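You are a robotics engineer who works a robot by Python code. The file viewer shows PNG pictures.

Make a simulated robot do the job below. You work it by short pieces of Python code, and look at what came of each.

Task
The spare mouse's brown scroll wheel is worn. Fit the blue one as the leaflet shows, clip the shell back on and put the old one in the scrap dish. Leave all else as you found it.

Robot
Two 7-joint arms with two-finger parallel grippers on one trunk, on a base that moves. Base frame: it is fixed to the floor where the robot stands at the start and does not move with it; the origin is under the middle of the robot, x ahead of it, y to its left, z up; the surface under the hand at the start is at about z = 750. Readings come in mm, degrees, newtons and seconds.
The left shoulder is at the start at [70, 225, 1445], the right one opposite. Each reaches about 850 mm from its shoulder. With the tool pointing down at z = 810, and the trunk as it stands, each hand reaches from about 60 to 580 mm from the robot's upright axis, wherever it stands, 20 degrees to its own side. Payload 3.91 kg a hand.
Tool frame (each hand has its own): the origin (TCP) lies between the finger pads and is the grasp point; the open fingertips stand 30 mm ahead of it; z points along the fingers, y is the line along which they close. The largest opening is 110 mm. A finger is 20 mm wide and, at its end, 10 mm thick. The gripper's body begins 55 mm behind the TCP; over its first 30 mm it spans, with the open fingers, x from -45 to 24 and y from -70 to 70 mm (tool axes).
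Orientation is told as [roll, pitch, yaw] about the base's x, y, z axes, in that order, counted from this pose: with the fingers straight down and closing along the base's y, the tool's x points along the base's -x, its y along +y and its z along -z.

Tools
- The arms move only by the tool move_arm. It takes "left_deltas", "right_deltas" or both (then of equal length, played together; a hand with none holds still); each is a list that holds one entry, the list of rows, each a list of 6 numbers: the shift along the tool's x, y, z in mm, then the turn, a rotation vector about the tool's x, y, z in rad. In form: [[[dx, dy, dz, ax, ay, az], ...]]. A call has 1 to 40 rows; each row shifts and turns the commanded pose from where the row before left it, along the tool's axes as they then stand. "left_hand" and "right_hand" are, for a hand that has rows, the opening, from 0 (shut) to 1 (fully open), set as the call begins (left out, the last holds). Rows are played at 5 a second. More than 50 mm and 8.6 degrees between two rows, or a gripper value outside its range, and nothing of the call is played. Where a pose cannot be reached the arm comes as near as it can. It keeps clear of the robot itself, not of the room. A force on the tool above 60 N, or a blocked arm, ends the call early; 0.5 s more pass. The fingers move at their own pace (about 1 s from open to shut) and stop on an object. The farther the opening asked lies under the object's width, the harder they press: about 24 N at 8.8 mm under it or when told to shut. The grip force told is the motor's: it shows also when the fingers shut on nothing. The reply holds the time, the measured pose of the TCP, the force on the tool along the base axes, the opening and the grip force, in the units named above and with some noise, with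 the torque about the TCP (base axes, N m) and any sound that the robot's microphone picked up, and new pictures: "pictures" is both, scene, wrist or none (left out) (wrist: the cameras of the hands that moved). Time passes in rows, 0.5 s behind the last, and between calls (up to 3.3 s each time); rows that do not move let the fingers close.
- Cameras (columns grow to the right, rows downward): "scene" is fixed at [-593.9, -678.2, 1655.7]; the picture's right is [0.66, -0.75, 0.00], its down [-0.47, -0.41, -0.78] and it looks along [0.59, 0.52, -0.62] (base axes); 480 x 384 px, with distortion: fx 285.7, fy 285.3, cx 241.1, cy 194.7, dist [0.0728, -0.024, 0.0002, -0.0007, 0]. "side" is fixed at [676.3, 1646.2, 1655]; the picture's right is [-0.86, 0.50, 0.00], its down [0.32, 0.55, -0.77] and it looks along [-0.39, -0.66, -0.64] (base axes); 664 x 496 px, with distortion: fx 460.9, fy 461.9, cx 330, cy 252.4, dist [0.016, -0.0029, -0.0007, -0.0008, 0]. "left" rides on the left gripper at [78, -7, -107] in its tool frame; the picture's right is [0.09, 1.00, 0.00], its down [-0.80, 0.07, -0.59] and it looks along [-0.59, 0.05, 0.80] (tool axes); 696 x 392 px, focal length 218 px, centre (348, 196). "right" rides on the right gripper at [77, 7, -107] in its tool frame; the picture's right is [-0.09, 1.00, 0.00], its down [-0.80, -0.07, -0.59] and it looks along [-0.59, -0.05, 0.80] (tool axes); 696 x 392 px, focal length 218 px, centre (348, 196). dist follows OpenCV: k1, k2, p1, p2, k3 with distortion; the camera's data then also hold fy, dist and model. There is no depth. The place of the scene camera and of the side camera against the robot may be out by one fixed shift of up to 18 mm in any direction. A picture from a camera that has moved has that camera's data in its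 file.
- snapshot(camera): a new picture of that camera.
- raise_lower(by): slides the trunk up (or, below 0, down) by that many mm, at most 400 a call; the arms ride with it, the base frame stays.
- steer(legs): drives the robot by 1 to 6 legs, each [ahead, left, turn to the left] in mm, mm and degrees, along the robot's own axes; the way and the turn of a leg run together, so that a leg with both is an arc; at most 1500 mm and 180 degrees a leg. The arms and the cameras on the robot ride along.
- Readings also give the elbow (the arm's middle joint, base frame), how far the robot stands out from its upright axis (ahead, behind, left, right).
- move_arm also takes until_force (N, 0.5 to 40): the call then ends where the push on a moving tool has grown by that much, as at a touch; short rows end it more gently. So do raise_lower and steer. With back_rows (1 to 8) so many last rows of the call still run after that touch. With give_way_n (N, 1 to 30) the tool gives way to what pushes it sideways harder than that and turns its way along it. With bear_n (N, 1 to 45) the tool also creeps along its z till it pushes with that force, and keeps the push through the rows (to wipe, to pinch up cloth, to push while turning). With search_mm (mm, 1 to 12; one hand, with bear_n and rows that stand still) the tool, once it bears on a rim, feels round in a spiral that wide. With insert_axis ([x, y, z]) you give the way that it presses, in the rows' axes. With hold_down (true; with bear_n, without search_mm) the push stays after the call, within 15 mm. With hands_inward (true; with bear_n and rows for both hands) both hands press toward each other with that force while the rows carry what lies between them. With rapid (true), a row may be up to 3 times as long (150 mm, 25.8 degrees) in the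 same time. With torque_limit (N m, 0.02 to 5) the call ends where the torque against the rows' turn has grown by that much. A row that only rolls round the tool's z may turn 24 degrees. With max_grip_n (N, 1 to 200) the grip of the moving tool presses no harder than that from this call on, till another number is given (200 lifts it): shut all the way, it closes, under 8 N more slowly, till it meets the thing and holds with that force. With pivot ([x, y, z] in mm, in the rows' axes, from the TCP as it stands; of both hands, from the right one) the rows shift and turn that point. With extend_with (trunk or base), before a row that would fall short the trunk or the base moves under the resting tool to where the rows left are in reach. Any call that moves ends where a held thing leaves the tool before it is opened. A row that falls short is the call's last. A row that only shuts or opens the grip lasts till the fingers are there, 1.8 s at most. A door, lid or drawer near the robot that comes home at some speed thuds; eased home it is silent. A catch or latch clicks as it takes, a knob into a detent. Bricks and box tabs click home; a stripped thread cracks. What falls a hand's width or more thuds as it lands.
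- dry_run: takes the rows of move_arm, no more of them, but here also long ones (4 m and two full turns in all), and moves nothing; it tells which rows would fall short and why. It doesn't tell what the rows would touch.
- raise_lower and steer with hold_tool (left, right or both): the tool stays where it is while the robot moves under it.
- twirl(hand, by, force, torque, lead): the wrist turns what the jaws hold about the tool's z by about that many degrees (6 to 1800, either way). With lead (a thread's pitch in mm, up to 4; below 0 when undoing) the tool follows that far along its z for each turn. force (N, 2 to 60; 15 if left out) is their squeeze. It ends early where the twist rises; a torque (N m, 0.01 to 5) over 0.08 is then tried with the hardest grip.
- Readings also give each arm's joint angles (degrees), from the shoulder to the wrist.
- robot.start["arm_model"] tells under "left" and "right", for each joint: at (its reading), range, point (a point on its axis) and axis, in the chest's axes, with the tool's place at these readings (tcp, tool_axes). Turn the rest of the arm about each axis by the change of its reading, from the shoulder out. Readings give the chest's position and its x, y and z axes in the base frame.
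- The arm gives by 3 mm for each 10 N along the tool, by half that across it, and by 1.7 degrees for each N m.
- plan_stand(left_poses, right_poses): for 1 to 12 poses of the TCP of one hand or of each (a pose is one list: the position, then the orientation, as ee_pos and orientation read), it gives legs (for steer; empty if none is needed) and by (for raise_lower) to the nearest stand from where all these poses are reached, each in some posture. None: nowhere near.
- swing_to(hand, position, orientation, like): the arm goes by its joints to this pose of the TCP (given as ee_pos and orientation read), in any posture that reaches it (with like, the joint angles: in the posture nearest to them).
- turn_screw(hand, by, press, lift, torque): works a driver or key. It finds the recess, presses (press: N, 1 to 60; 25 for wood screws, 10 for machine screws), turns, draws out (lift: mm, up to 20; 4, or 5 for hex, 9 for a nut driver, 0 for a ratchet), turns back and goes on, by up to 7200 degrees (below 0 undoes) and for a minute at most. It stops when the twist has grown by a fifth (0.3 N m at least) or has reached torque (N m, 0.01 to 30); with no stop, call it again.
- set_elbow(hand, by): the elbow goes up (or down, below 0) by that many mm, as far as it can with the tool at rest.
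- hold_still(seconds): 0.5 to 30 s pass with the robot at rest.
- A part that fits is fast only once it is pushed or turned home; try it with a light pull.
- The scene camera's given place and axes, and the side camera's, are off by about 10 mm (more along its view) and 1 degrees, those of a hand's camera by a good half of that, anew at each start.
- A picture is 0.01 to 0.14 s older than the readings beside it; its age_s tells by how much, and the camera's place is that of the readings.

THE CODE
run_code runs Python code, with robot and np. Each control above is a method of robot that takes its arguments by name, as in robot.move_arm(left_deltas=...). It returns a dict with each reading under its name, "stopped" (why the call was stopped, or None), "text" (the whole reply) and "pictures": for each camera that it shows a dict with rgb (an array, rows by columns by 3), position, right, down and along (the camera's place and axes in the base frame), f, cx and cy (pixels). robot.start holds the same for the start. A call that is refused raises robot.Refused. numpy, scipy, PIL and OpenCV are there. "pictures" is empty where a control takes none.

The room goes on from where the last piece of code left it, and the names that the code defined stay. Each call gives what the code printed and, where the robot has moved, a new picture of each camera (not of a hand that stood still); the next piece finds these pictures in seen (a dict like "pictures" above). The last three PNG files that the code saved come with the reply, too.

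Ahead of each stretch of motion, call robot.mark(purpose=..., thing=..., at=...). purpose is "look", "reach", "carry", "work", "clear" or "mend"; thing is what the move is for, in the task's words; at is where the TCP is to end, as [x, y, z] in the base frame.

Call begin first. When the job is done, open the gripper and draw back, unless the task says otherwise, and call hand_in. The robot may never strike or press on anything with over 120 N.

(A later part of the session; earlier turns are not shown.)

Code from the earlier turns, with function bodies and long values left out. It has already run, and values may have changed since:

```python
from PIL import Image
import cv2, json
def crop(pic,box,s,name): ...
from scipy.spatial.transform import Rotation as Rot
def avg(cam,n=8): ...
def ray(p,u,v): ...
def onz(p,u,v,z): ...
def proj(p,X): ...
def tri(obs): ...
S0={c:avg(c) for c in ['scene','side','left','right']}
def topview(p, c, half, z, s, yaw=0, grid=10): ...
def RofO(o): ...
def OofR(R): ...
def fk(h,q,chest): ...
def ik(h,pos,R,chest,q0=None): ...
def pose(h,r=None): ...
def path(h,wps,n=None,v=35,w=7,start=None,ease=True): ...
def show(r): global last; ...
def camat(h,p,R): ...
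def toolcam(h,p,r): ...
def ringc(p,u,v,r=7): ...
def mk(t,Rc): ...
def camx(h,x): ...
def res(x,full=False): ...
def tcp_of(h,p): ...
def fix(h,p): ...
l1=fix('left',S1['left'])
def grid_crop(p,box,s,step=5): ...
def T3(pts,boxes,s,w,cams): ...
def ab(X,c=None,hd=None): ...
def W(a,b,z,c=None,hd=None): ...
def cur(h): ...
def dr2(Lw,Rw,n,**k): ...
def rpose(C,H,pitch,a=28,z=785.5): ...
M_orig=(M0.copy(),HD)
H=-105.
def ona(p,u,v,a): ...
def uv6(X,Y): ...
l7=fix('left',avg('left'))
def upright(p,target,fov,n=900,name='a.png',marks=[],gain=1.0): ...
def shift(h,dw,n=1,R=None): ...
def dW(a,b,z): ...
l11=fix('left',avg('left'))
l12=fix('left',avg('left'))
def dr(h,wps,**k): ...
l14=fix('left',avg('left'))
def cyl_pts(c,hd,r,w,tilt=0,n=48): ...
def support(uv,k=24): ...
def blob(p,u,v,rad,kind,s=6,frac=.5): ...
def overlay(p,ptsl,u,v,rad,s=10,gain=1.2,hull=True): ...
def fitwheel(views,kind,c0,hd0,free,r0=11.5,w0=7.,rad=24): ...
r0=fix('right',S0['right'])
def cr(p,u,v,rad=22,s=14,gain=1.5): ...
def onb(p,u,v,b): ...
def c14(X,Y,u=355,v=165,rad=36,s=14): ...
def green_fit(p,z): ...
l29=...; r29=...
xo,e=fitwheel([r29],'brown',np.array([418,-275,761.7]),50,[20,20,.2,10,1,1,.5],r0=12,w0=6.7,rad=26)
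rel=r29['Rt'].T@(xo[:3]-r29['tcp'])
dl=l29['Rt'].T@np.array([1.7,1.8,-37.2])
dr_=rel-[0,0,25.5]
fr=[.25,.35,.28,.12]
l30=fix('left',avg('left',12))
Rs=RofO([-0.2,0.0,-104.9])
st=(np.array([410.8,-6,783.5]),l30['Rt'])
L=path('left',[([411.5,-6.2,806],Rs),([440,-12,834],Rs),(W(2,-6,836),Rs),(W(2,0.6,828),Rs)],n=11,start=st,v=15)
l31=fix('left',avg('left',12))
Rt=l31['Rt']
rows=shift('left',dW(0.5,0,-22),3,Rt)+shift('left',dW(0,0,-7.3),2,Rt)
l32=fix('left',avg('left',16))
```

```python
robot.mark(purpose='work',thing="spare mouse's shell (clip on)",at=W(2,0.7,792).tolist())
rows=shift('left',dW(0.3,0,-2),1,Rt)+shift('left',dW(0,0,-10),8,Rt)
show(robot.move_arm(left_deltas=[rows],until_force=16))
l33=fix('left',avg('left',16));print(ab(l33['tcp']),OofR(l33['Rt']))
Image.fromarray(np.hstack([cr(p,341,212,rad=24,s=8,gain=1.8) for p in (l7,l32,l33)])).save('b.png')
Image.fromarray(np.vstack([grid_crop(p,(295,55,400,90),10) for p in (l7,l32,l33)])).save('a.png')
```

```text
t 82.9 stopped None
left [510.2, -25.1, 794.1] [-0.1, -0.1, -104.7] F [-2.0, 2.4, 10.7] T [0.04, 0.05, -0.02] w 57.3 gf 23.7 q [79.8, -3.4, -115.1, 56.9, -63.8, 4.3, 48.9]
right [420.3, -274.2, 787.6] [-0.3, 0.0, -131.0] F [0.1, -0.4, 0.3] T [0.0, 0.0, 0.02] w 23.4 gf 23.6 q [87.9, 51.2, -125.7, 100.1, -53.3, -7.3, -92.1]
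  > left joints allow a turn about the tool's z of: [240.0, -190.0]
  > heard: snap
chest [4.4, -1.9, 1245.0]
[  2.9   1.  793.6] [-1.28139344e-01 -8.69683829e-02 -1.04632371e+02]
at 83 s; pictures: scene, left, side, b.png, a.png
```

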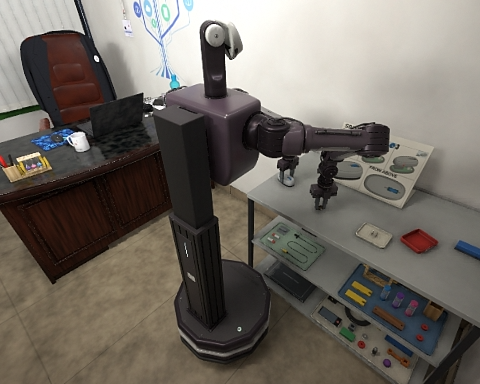

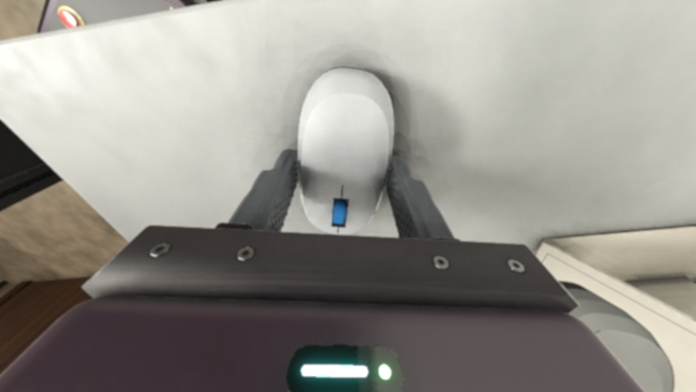

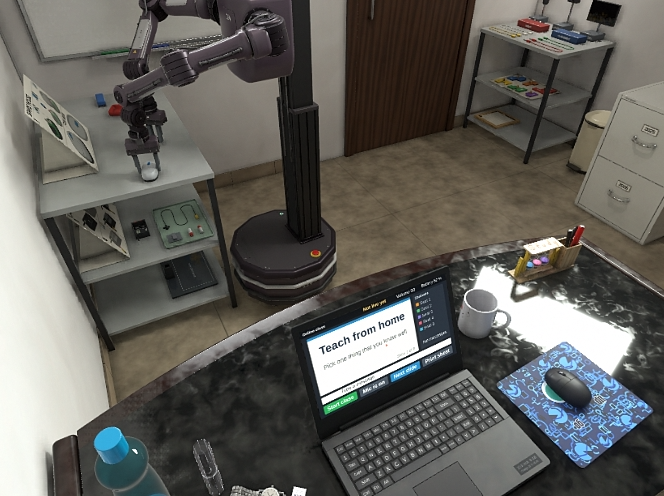

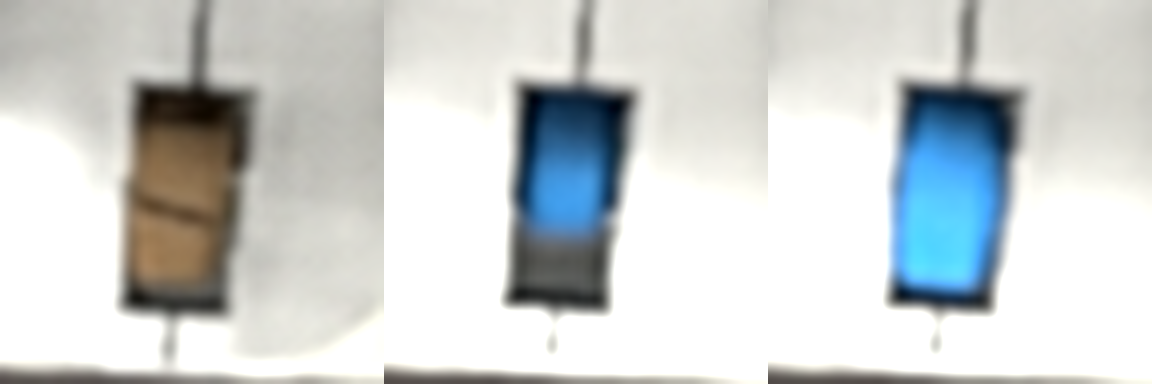

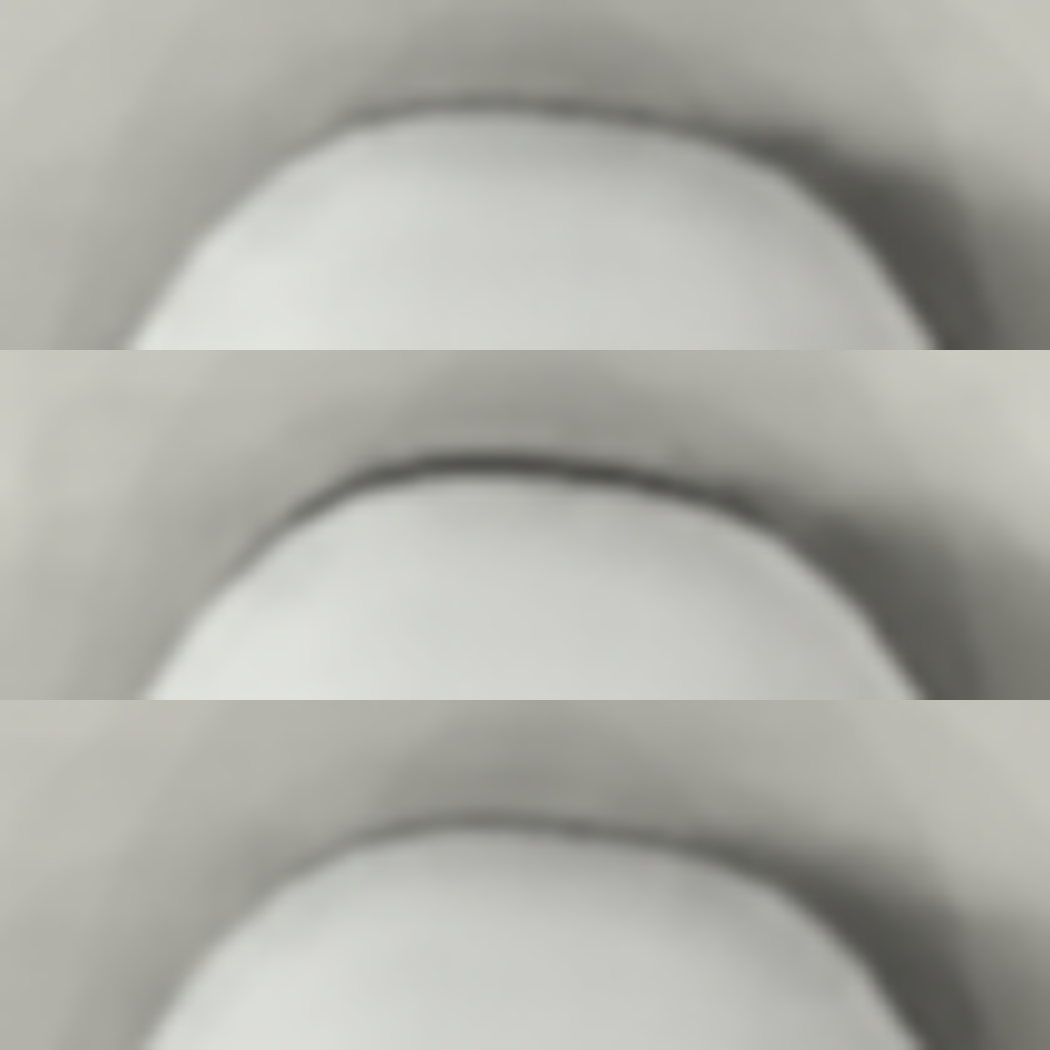

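```python
robot.mark(purpose='carry',thing='spare mouse',at=[589.4,-23.8,793.5])
show(robot.move_arm(left_deltas=[[[0,0,-d,0,0,0] for d in (3.5,4,6,6)]]))
l34=fix('left',avg('left',12));s34=avg('side');print(ab(l34['tcp']))
Image.fromarray(np.hstack([grid_crop(p,(290,45,400,245),4) for p in (l33,l34)])).save('b.png')
crop(s34,(125,145,175,195),14,'a.png')
def redhull(p,z):
    g=p['f32'];m=((g[...,0]-(g[...,1]+g[...,2])/2)>45).astype(np.uint8)
    n,lab,st,_=cv2.connectedComponentsWithStats(m);m=(lab==1+np.argmax(st[1:,4])).astype(np.uint8)
    h=cv2.convexHull(cv2.findNonZero(m))[:,0]+.5
    X=np.array([onz(p,u,v,z)[:2] for u,v in h],np.float32);return cv2.minAreaRect(X)
print(redhull(r0,762),redhull(r0,770))
Image.fromarray(topview(r0,(450,-620),170,768,2.6,grid=20)).save('c.png')
```

```text
t 84.2 stopped None
left [510.6, -26.0, 808.5] [-0.1, -0.1, -104.7] F [0.2, 0.2, -0.6] T [-0.01, 0.0, -0.01] w 57.3 gf 24.1 q [81.4, -2.2, -113.8, 59.6, -65.2, 4.1, 49.8]
right [421.0, -274.7, 787.3] [-0.4, 0.0, -131.1] F [0.0, 0.2, -0.1] T [0.01, 0.04, 0.02] w 23.4 gf 24.0 q [88.0, 51.3, -125.7, 100.3, -53.3, -7.4, -92.0]
  > left joints allow a turn about the tool's z of: [240.0, -140.0]
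chest [6.4, -2.7, 1244.3]
[  1.7   2.7 809. ]
((484.1466064453125, -675.957763671875), (106.35144805908203, 124.94139099121094), 67.46949005126953) ((480.2057189941406, -664.3722534179688), (103.79978942871094, 121.94375610351562), 67.46944427490234)
at 84 s; pictures: scene, left, side, b.png, a.png, c.png
```

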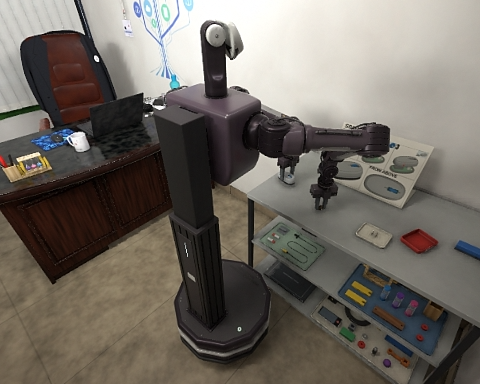

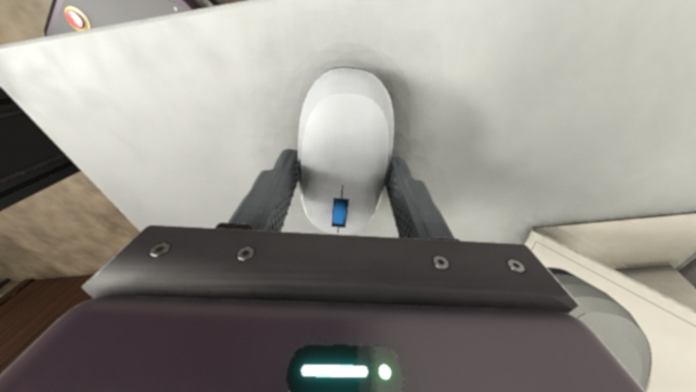

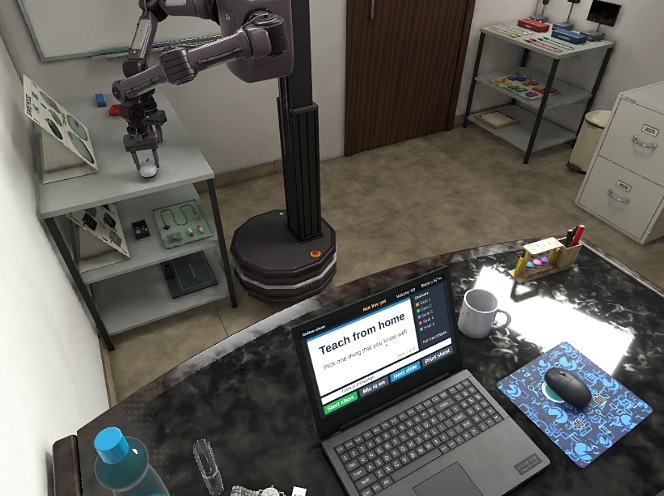

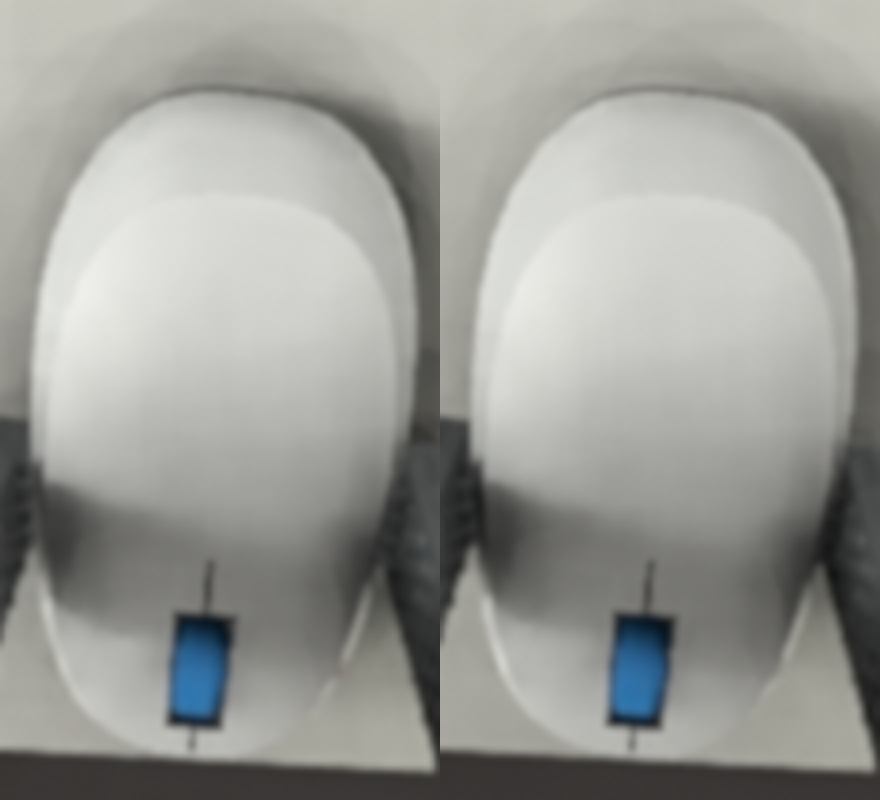

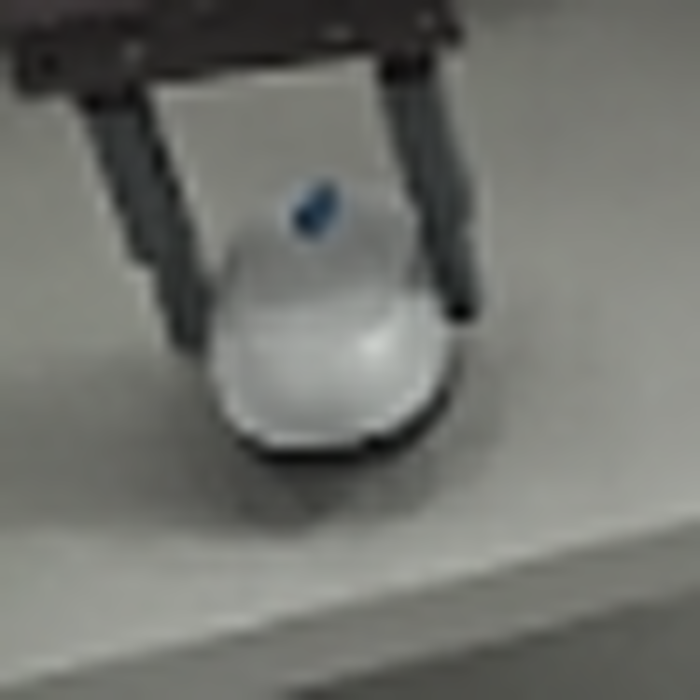

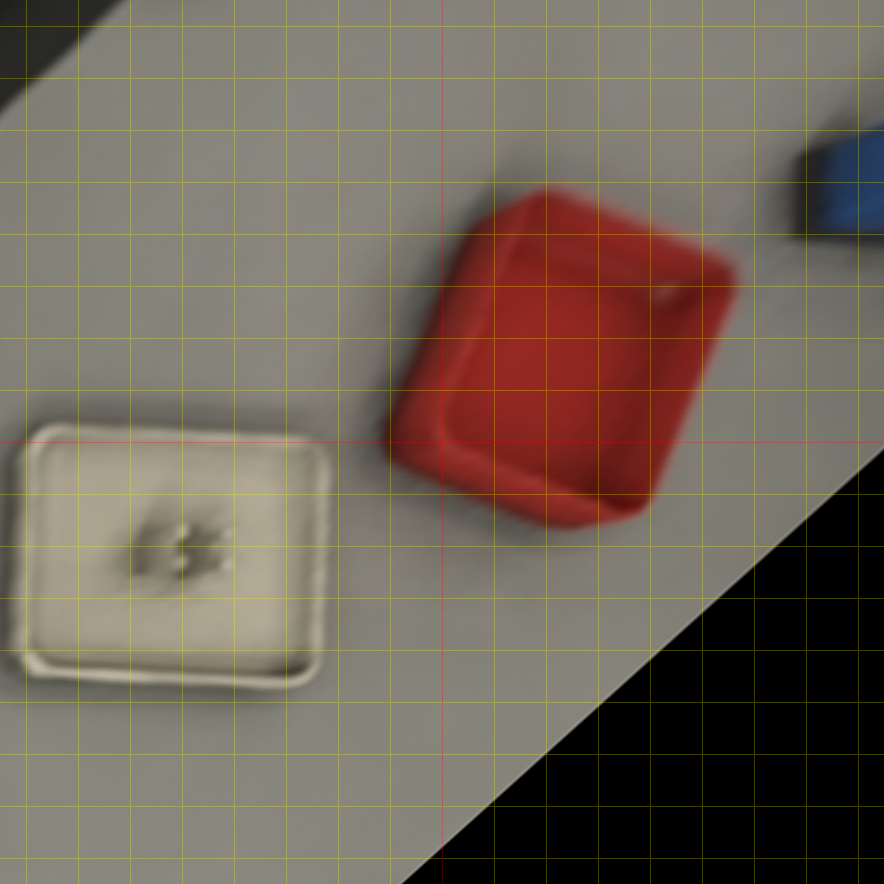

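```python
stL=(np.array([510.5,-26,808.7]),l34['Rt']);stR=(np.array([420.7,-274.5,787.3]),RofO([-0.35,0,-131.05]))
def plan(pl,yawd=195,pd=(483,-676,822)):
    L=path('left',[([545,-25,820],RofO([0,0,-25])),([pl[0]-2,pl[1],810],RofO([0,0,50])),([pl[0],pl[1],797],RofO([0,0,54.5]))],n=25,start=stL,v=8)
    Rr=path('right',[([421,-280,825],RofO([0,0,228])),([450,-470,850],RofO([0,0,212])),([pd[0]-3,pd[1]+15,840],RofO([0,0,yawd+1])),(pd,RofO([0,0,yawd]))],n=20,start=stR,v=30)+[[0]*6]*5
    return L,Rr
for pl in [(589,-24),(580,-18),(572,-14)]:
    L,Rr=plan(pl)
    print(pl,np.degrees(np.linalg.norm(np.array(L)[:,3:],axis=1).max()).round(1),robot.dry_run(left_deltas=[L+[[0,0,5,0,0,0]]],right_deltas=[Rr+[[0,0,34,0,0,0]]])['text'][:600])
```

```text
(589, -24) 8.1 right hand would fall short: row 20, 26 (row 20: joint 3, 4 at its end (1 is at the shoulder); short by 5.0 mm and 0.0 degrees; the last pose is in reach with the trunk moved by -50.0 mm; with extend_with the robot looks for a place from which the rows are in reach)
(580, -18) 8.1 right hand would fall short: row 20, 26 (row 20: joint 3, 4 at its end (1 is at the shoulder); short by 5.0 mm and 0.0 degrees; the last pose is in reach with the trunk moved by -50.0 mm; with extend_with the robot looks for a place from which the rows are in reach)
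(572, -14) 8.1 right hand would fall short: row 20, 26 (row 20: joint 3, 4 at its end (1 is at the shoulder); short by 5.0 mm and 0.0 degrees; the last pose is in reach with the trunk moved by -50.0 mm; with extend_with the robot looks for a place from which the rows are in reach)
at 84 s; pictures: scene, side
```

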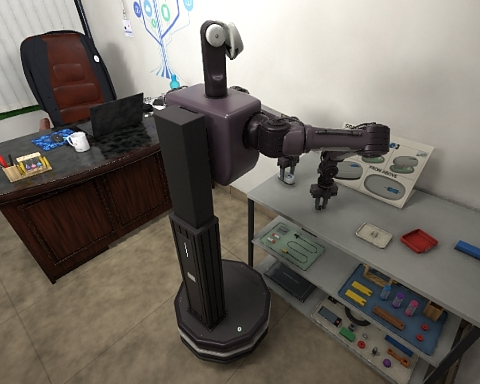

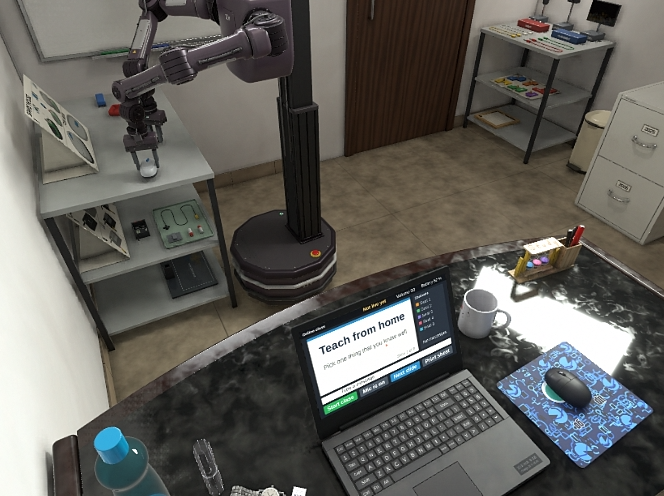

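```python
Rd=RofO([0,0,222])@Rot.from_euler('x',-12,degrees=True).as_matrix();print(Rd[:,2])
wo=np.array([0,0,25.5]);pd=np.array([481,-673,797])-Rd@wo
L,_=plan((589,-24))
Rr=path('right',[([421,-280,825],RofO([0,0,228])),([447,-470,850],RofO([0,0,225])@Rot.from_euler('x',-6,degrees=True).as_matrix()),(pd+[-3,15,18],Rd),(pd,Rd)],n=22,start=stR,v=30)+[[0]*6]*3
d=robot.dry_run(left_deltas=[L+[[0,0,5,0,0,0]]],right_deltas=[Rr+shift('right',[0,0,-34],1,Rd)])['text'];print(d)
if 'every row' in d:
    robot.mark(purpose='carry',thing='spare mouse (back to its place) and old brown wheel (to the scrap dish)',at=[589,-24,793.5])
    show(robot.move_arm(left_deltas=[L],right_deltas=[Rr]))
    l35=fix('left',avg('left'));r35=fix('right',avg('right'));print(l35['tcp'],r35['tcp']+r35['Rt']@wo)
    Image.fromarray(topview(r35,(481,-673),80,753,5,grid=10)).save('c.png')
```

```text
[ 0.13912008 -0.1545085  -0.9781476 ]
every row is in reach
t 91.4 stopped None
left [587.9, -23.8, 795.7] [0.0, -0.1, 54.3] F [-0.4, 0.2, -0.9] T [0.01, 0.01, 0.01] w 57.3 gf 24.4 q [60.4, -13.3, -38.8, 16.5, -60.8, -58.6, 142.6]
right [476.5, -669.5, 823.9] [12.2, -0.3, -137.8] F [0.2, -0.4, 0.2] T [-0.05, -0.02, -0.01] w 23.4 gf 24.0 q [83.5, 63.4, -125.2, 46.4, -46.1, 16.2, -137.2]
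  > left joints allow a turn about the tool's z of: [310.0, -70.0]
  > right joints allow a turn about the tool's z of: [360.0, -40.0]
chest [6.7, -3.4, 1243.5]
[588.47105592 -24.2864887  796.15380338] [ 480.2976663  -672.65359523  799.06083804]
at 91 s; pictures: scene, right, left, side, c.png
```

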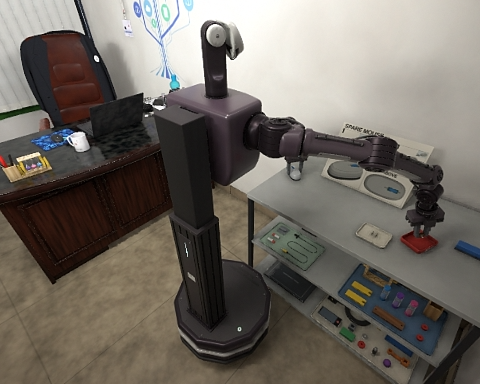

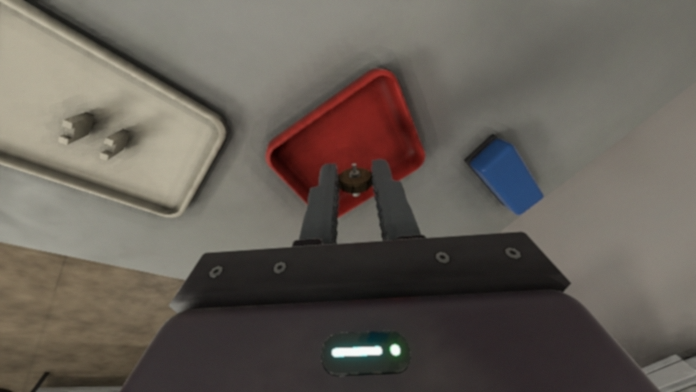

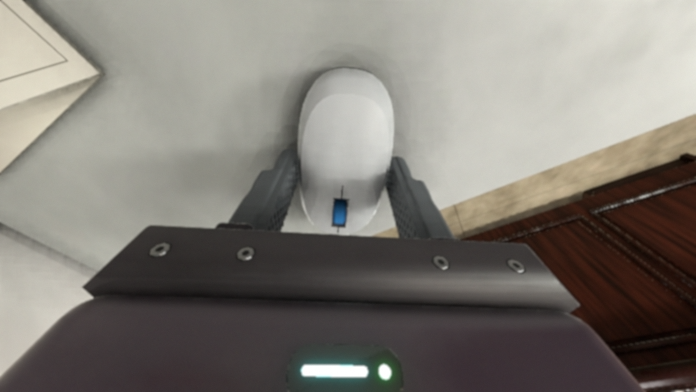

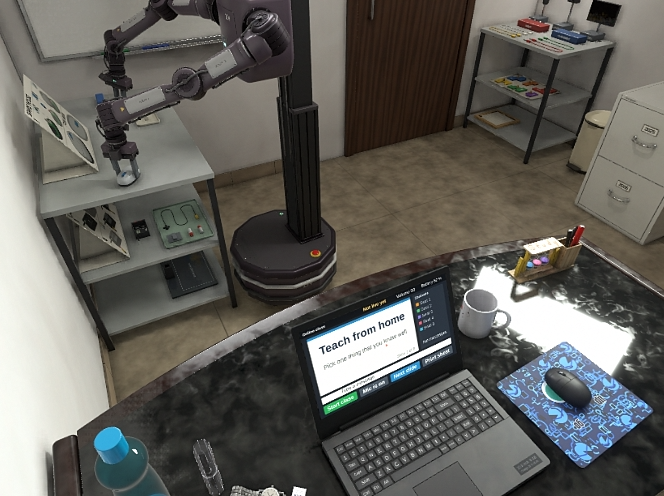

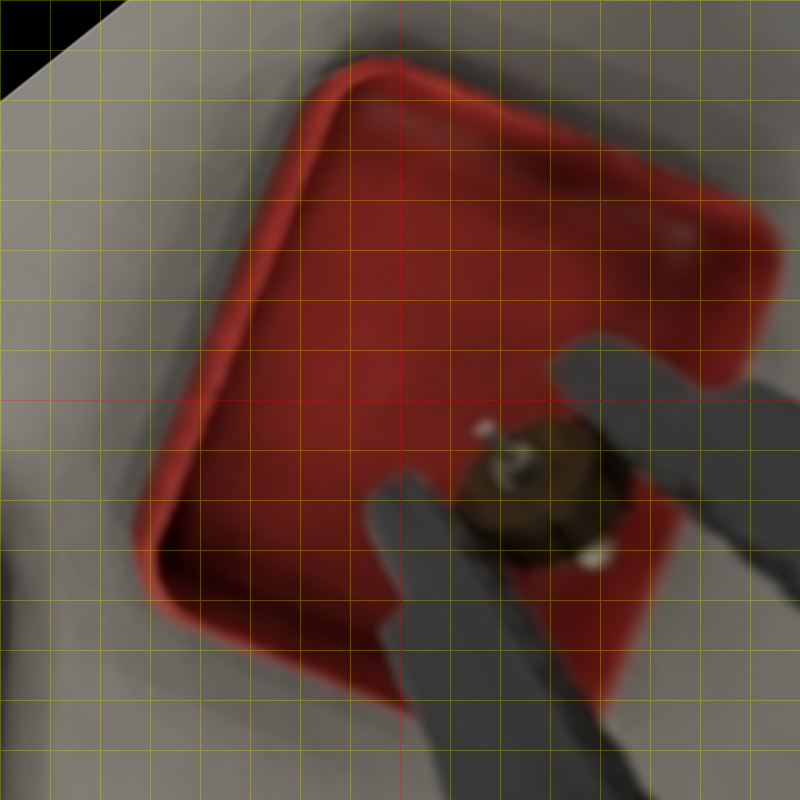

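```python
robot.mark(purpose='carry',thing='old brown wheel (into the scrap dish)',at=(np.array([482,-674,765])-Rd@wo).tolist())
Rr=shift('right',[1.5,-1.5,-22],2,Rd)+shift('right',[0,0,-5],1,Rd)
show(robot.move_arm(left_deltas=[[[0,0,1.0,0,0,0]]*3],right_deltas=[Rr]))
show(robot.move_arm(right_deltas=[shift('right',[0,0,-11],7,Rd)],until_force=2.0))
r36=fix('right',avg('right'));print(r36['tcp']+r36['Rt']@wo)
```

```text
t 92.4 stopped None
left [587.3, -24.4, 793.8] [0.0, -0.1, 54.3] F [-0.1, -1.0, -0.2] T [0.01, 0.03, -0.01] w 57.3 gf 23.6 q [58.5, -12.7, -35.9, 19.0, -59.2, -61.8, 140.4]
right [479.0, -670.5, 796.5] [12.2, -0.2, -137.8] F [0.6, -0.1, -0.7] T [0.0, 0.02, 0.0] w 23.4 gf 23.9 q [77.9, 60.0, -124.7, 41.4, -42.2, 18.9, -135.4]
  > left joints allow a turn about the tool's z of: [310.0, -70.0]
  > right joints allow a turn about the tool's z of: [360.0, -50.0]
chest [6.8, -3.5, 1243.1]
t 94.0 stopped stopped in row 6 (right hand): the force on the tool changed by as much as was asked; the commanded pose now lies on the row's line, as far along as the tool got
left [587.2, -24.8, 793.8] [0.0, -0.1, 54.3] F [-0.2, -0.4, 0.1] T [0.03, 0.04, 0.04] w 57.3 gf 23.4 q [58.6, -12.8, -35.9, 18.9, -59.2, -61.8, 140.4]
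right [479.8, -670.9, 791.0] [12.2, -0.3, -137.8] F [-0.5, -0.2, 0.4] T [0.0, 0.01, 0.02] w 23.4 gf 24.8 q [76.4, 58.9, -124.6, 39.6, -41.3, 19.8, -135.1]
  > right joints allow a turn about the tool's z of: [360.0, -50.0]
  > stopped in row 6 (right hand): the force on the tool changed by as much as was asked; the commanded pose now lies on the row's line, as far along as the tool got
chest [6.8, -3.5, 1243.0]
[ 482.13567114 -675.05069485  764.34652161]
at 94 s; pictures: scene, right, side
```

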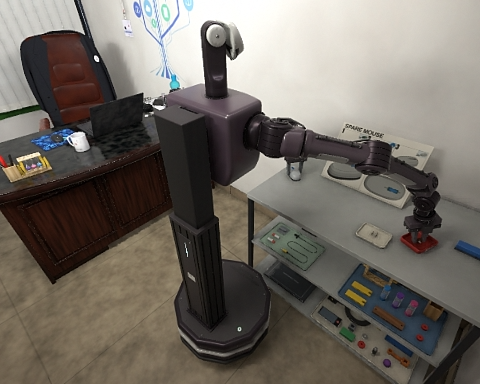

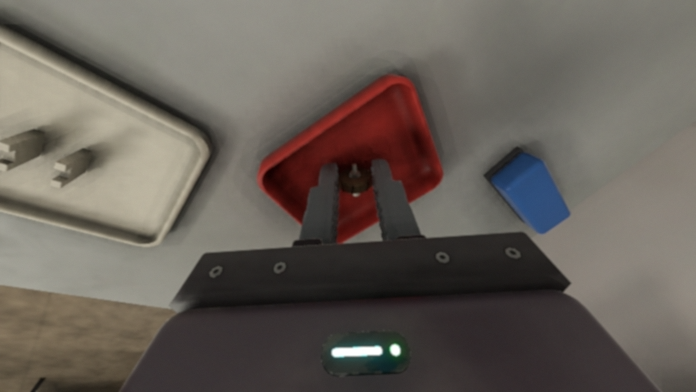

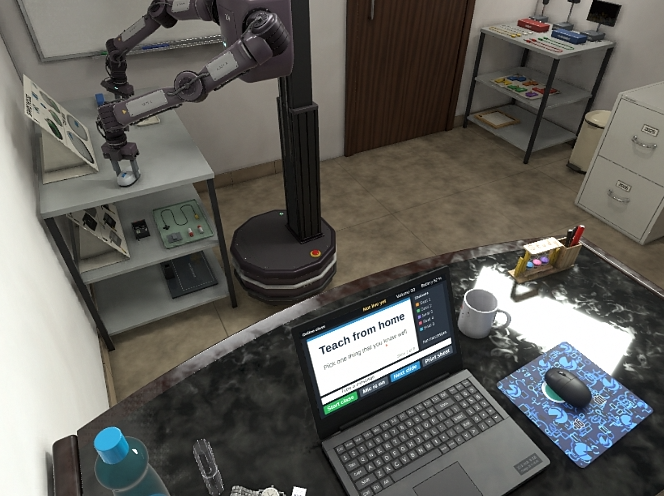

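```python
robot.mark(purpose='clear',thing='spare mouse and old brown wheel',at=[555,-5,905])
pL=np.array([587.5,-24.4,793.8]);RL=RofO([0,-0.1,54.3]);pR=np.array([479.3,-671,790.3])
L=[[0]*6]*3+path('left',[(pL+[0,0,42],RL),([555,-5,905],RofO([0,0,45]))],n=8,start=(pL,RL))
Rr=[[0]*6]*3+path('right',[(pR+[-3,3,38],Rd),([450,-625,905],Rd)],n=8,start=(pR,Rd))
d=robot.dry_run(left_deltas=[L],right_deltas=[Rr])['text'];print(d)
if 'every row' in d:
    show(robot.move_arm(left_deltas=[L],right_deltas=[Rr],left_hand=0.78,right_hand=0.33))
    l37=fix('left',avg('left'));r37=fix('right',avg('right'));s37=avg('side');c37=avg('scene')
    Image.fromarray(np.hstack([topview(l37,M_orig[0],70,775,4,yaw=54.5),topview(l1,M_orig[0],70,775,4,yaw=54.5)])).save('a.png')
    Image.fromarray(np.hstack([grid_crop(p,(105,155,150,195),13) for p in (S0['side'],s37)])).save('b.png')
    Image.fromarray(np.vstack([grid_crop(p,(270,150,480,270),5) for p in (S0['scene'],c37)])).save('c.png')
```

```text
left hand would fall short: row 10, 11 (row 10: the arm would meet the robot's body; short by 15.0 mm and 2.0 degrees; another posture of the arm reaches the last pose; with extend_with the robot looks for a place from which the rows are in reach)
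at 94 s; pictures: scene, side
```

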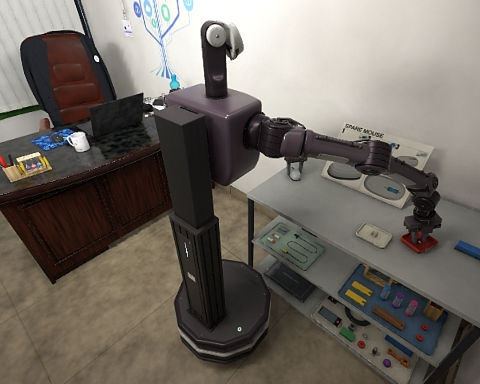

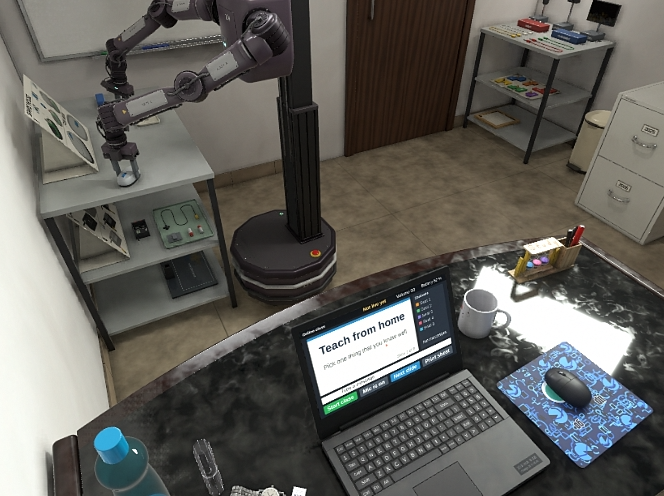

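```python
ok=False
for tgt,o in [([570,25,900],[0,0,30]),([575,40,895],[0,0,30]),([585,0,895],[0,0,50]),([560,50,890],[0,-10,30])]:
    L=[[0]*6]*3+path('left',[(pL+[0,0,42],RL),(tgt,RofO(o))],n=8,start=(pL,RL))
    d=robot.dry_run(left_deltas=[L],right_deltas=[Rr])['text'];print(tgt,d[:200])
    if 'every row' in d: ok=True;break
if ok:
    robot.mark(purpose='clear',thing='spare mouse and old brown wheel',at=tgt)
    show(robot.move_arm(left_deltas=[L],right_deltas=[Rr],left_hand=0.78,right_hand=0.33))
    l37=fix('left',avg('left'));r37=fix('right',avg('right'));s37=avg('side');c37=avg('scene')
    Image.fromarray(np.hstack([topview(l37,M_orig[0],70,782,4,yaw=54.5),topview(l1,M_orig[0],70,782,4,yaw=54.5)])).save('a.png')
    Image.fromarray(np.hstack([grid_crop(p,(105,155,150,195),13) for p in (S0['side'],s37)])).save('b.png')
    Image.fromarray(np.vstack([grid_crop(p,(270,150,480,270),5) for p in (S0['scene'],c37)])).save('c.png')
```

```text
[570, 25, 900] left hand would fall short: row 10, 11 (row 10: the arm would meet the robot's body; short by 15.0 mm and 4.0 degrees; another posture of the arm reaches the last pose; with extend_with the robot look
[575, 40, 895] left hand would fall short: row 10, 11 (row 10: the arm would meet the robot's body; short by 16.0 mm and 4.0 degrees; another posture of the arm reaches the last pose; with extend_with the robot look
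[585, 0, 895] every row is in reach
t 97.5 stopped None
left [583.6, -0.4, 895.7] [-0.3, 0.0, 49.8] F [-1.9, -0.7, 0.2] T [0.01, -0.01, -0.01] w 86.2 gf 0.1 q [52.6, -16.7, 1.9, 38.0, -85.6, -101.4, 147.3]
right [450.1, -626.2, 906.3] [12.1, -0.3, -137.8] F [0.4, 0.8, 0.4] T [0.0, -0.01, -0.01] w 36.7 gf 0.0 q [103.3, 79.6, -121.9, 72.3, -63.5, -0.5, -138.5]
  > left joints allow a turn about the tool's z of: [90.0, 0.0]
  > right joints allow a turn about the tool's z of: [310.0, -30.0]
chest [5.8, -5.0, 1244.0]
at 97 s; pictures: scene, right, left, side, a.png, b.png, c.png
```

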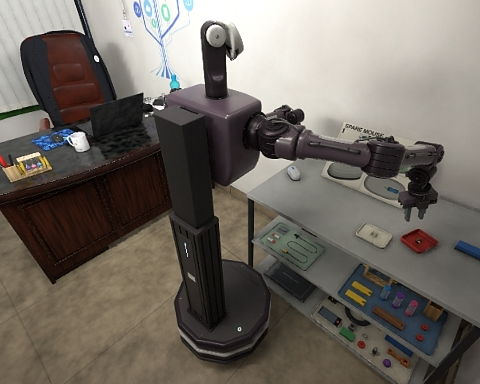

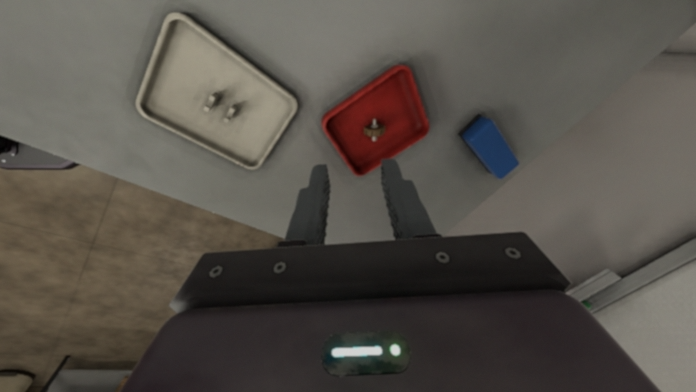

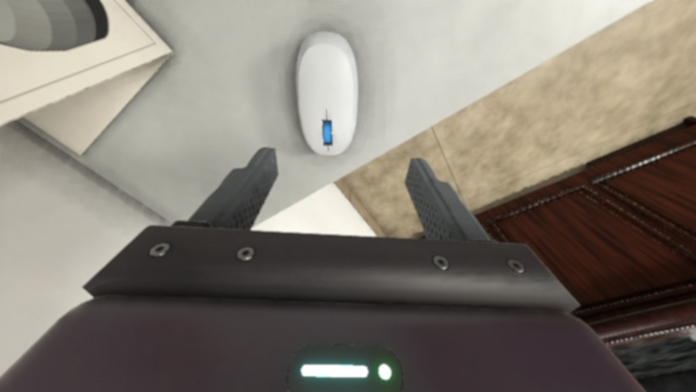

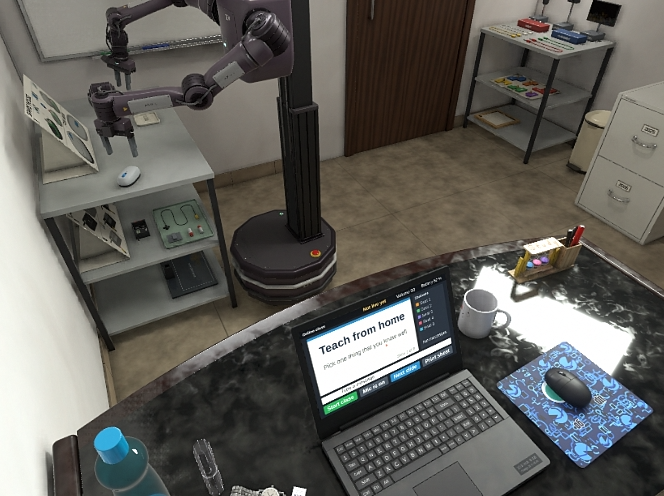

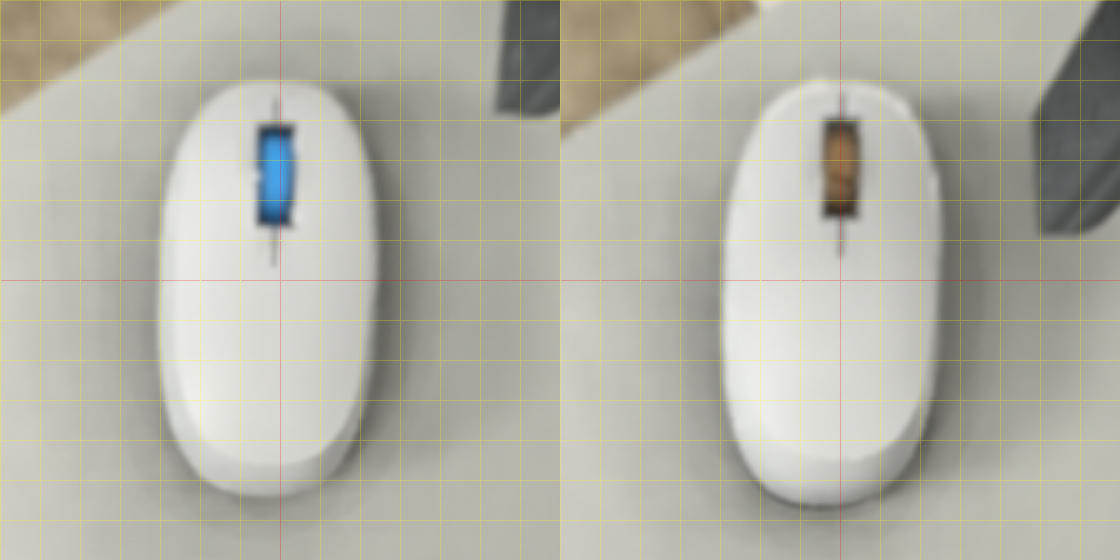

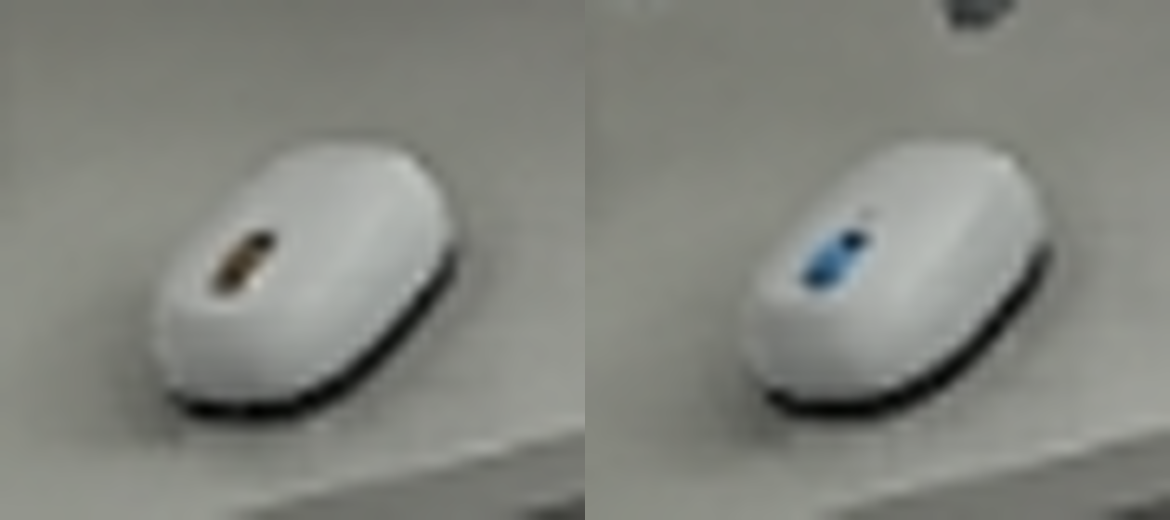

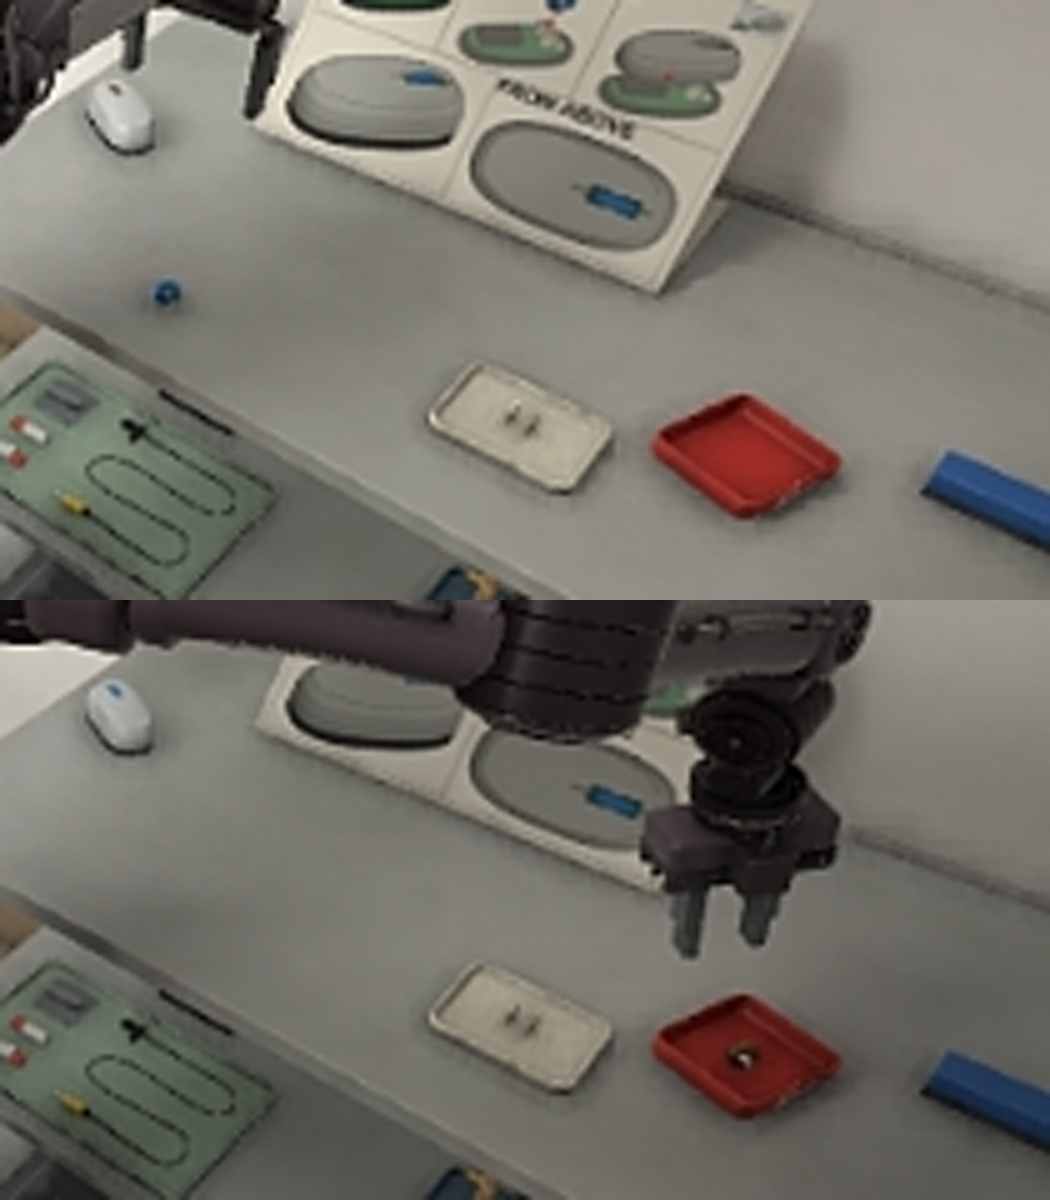

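Request:
hand_in()

```text
Handed in.
```

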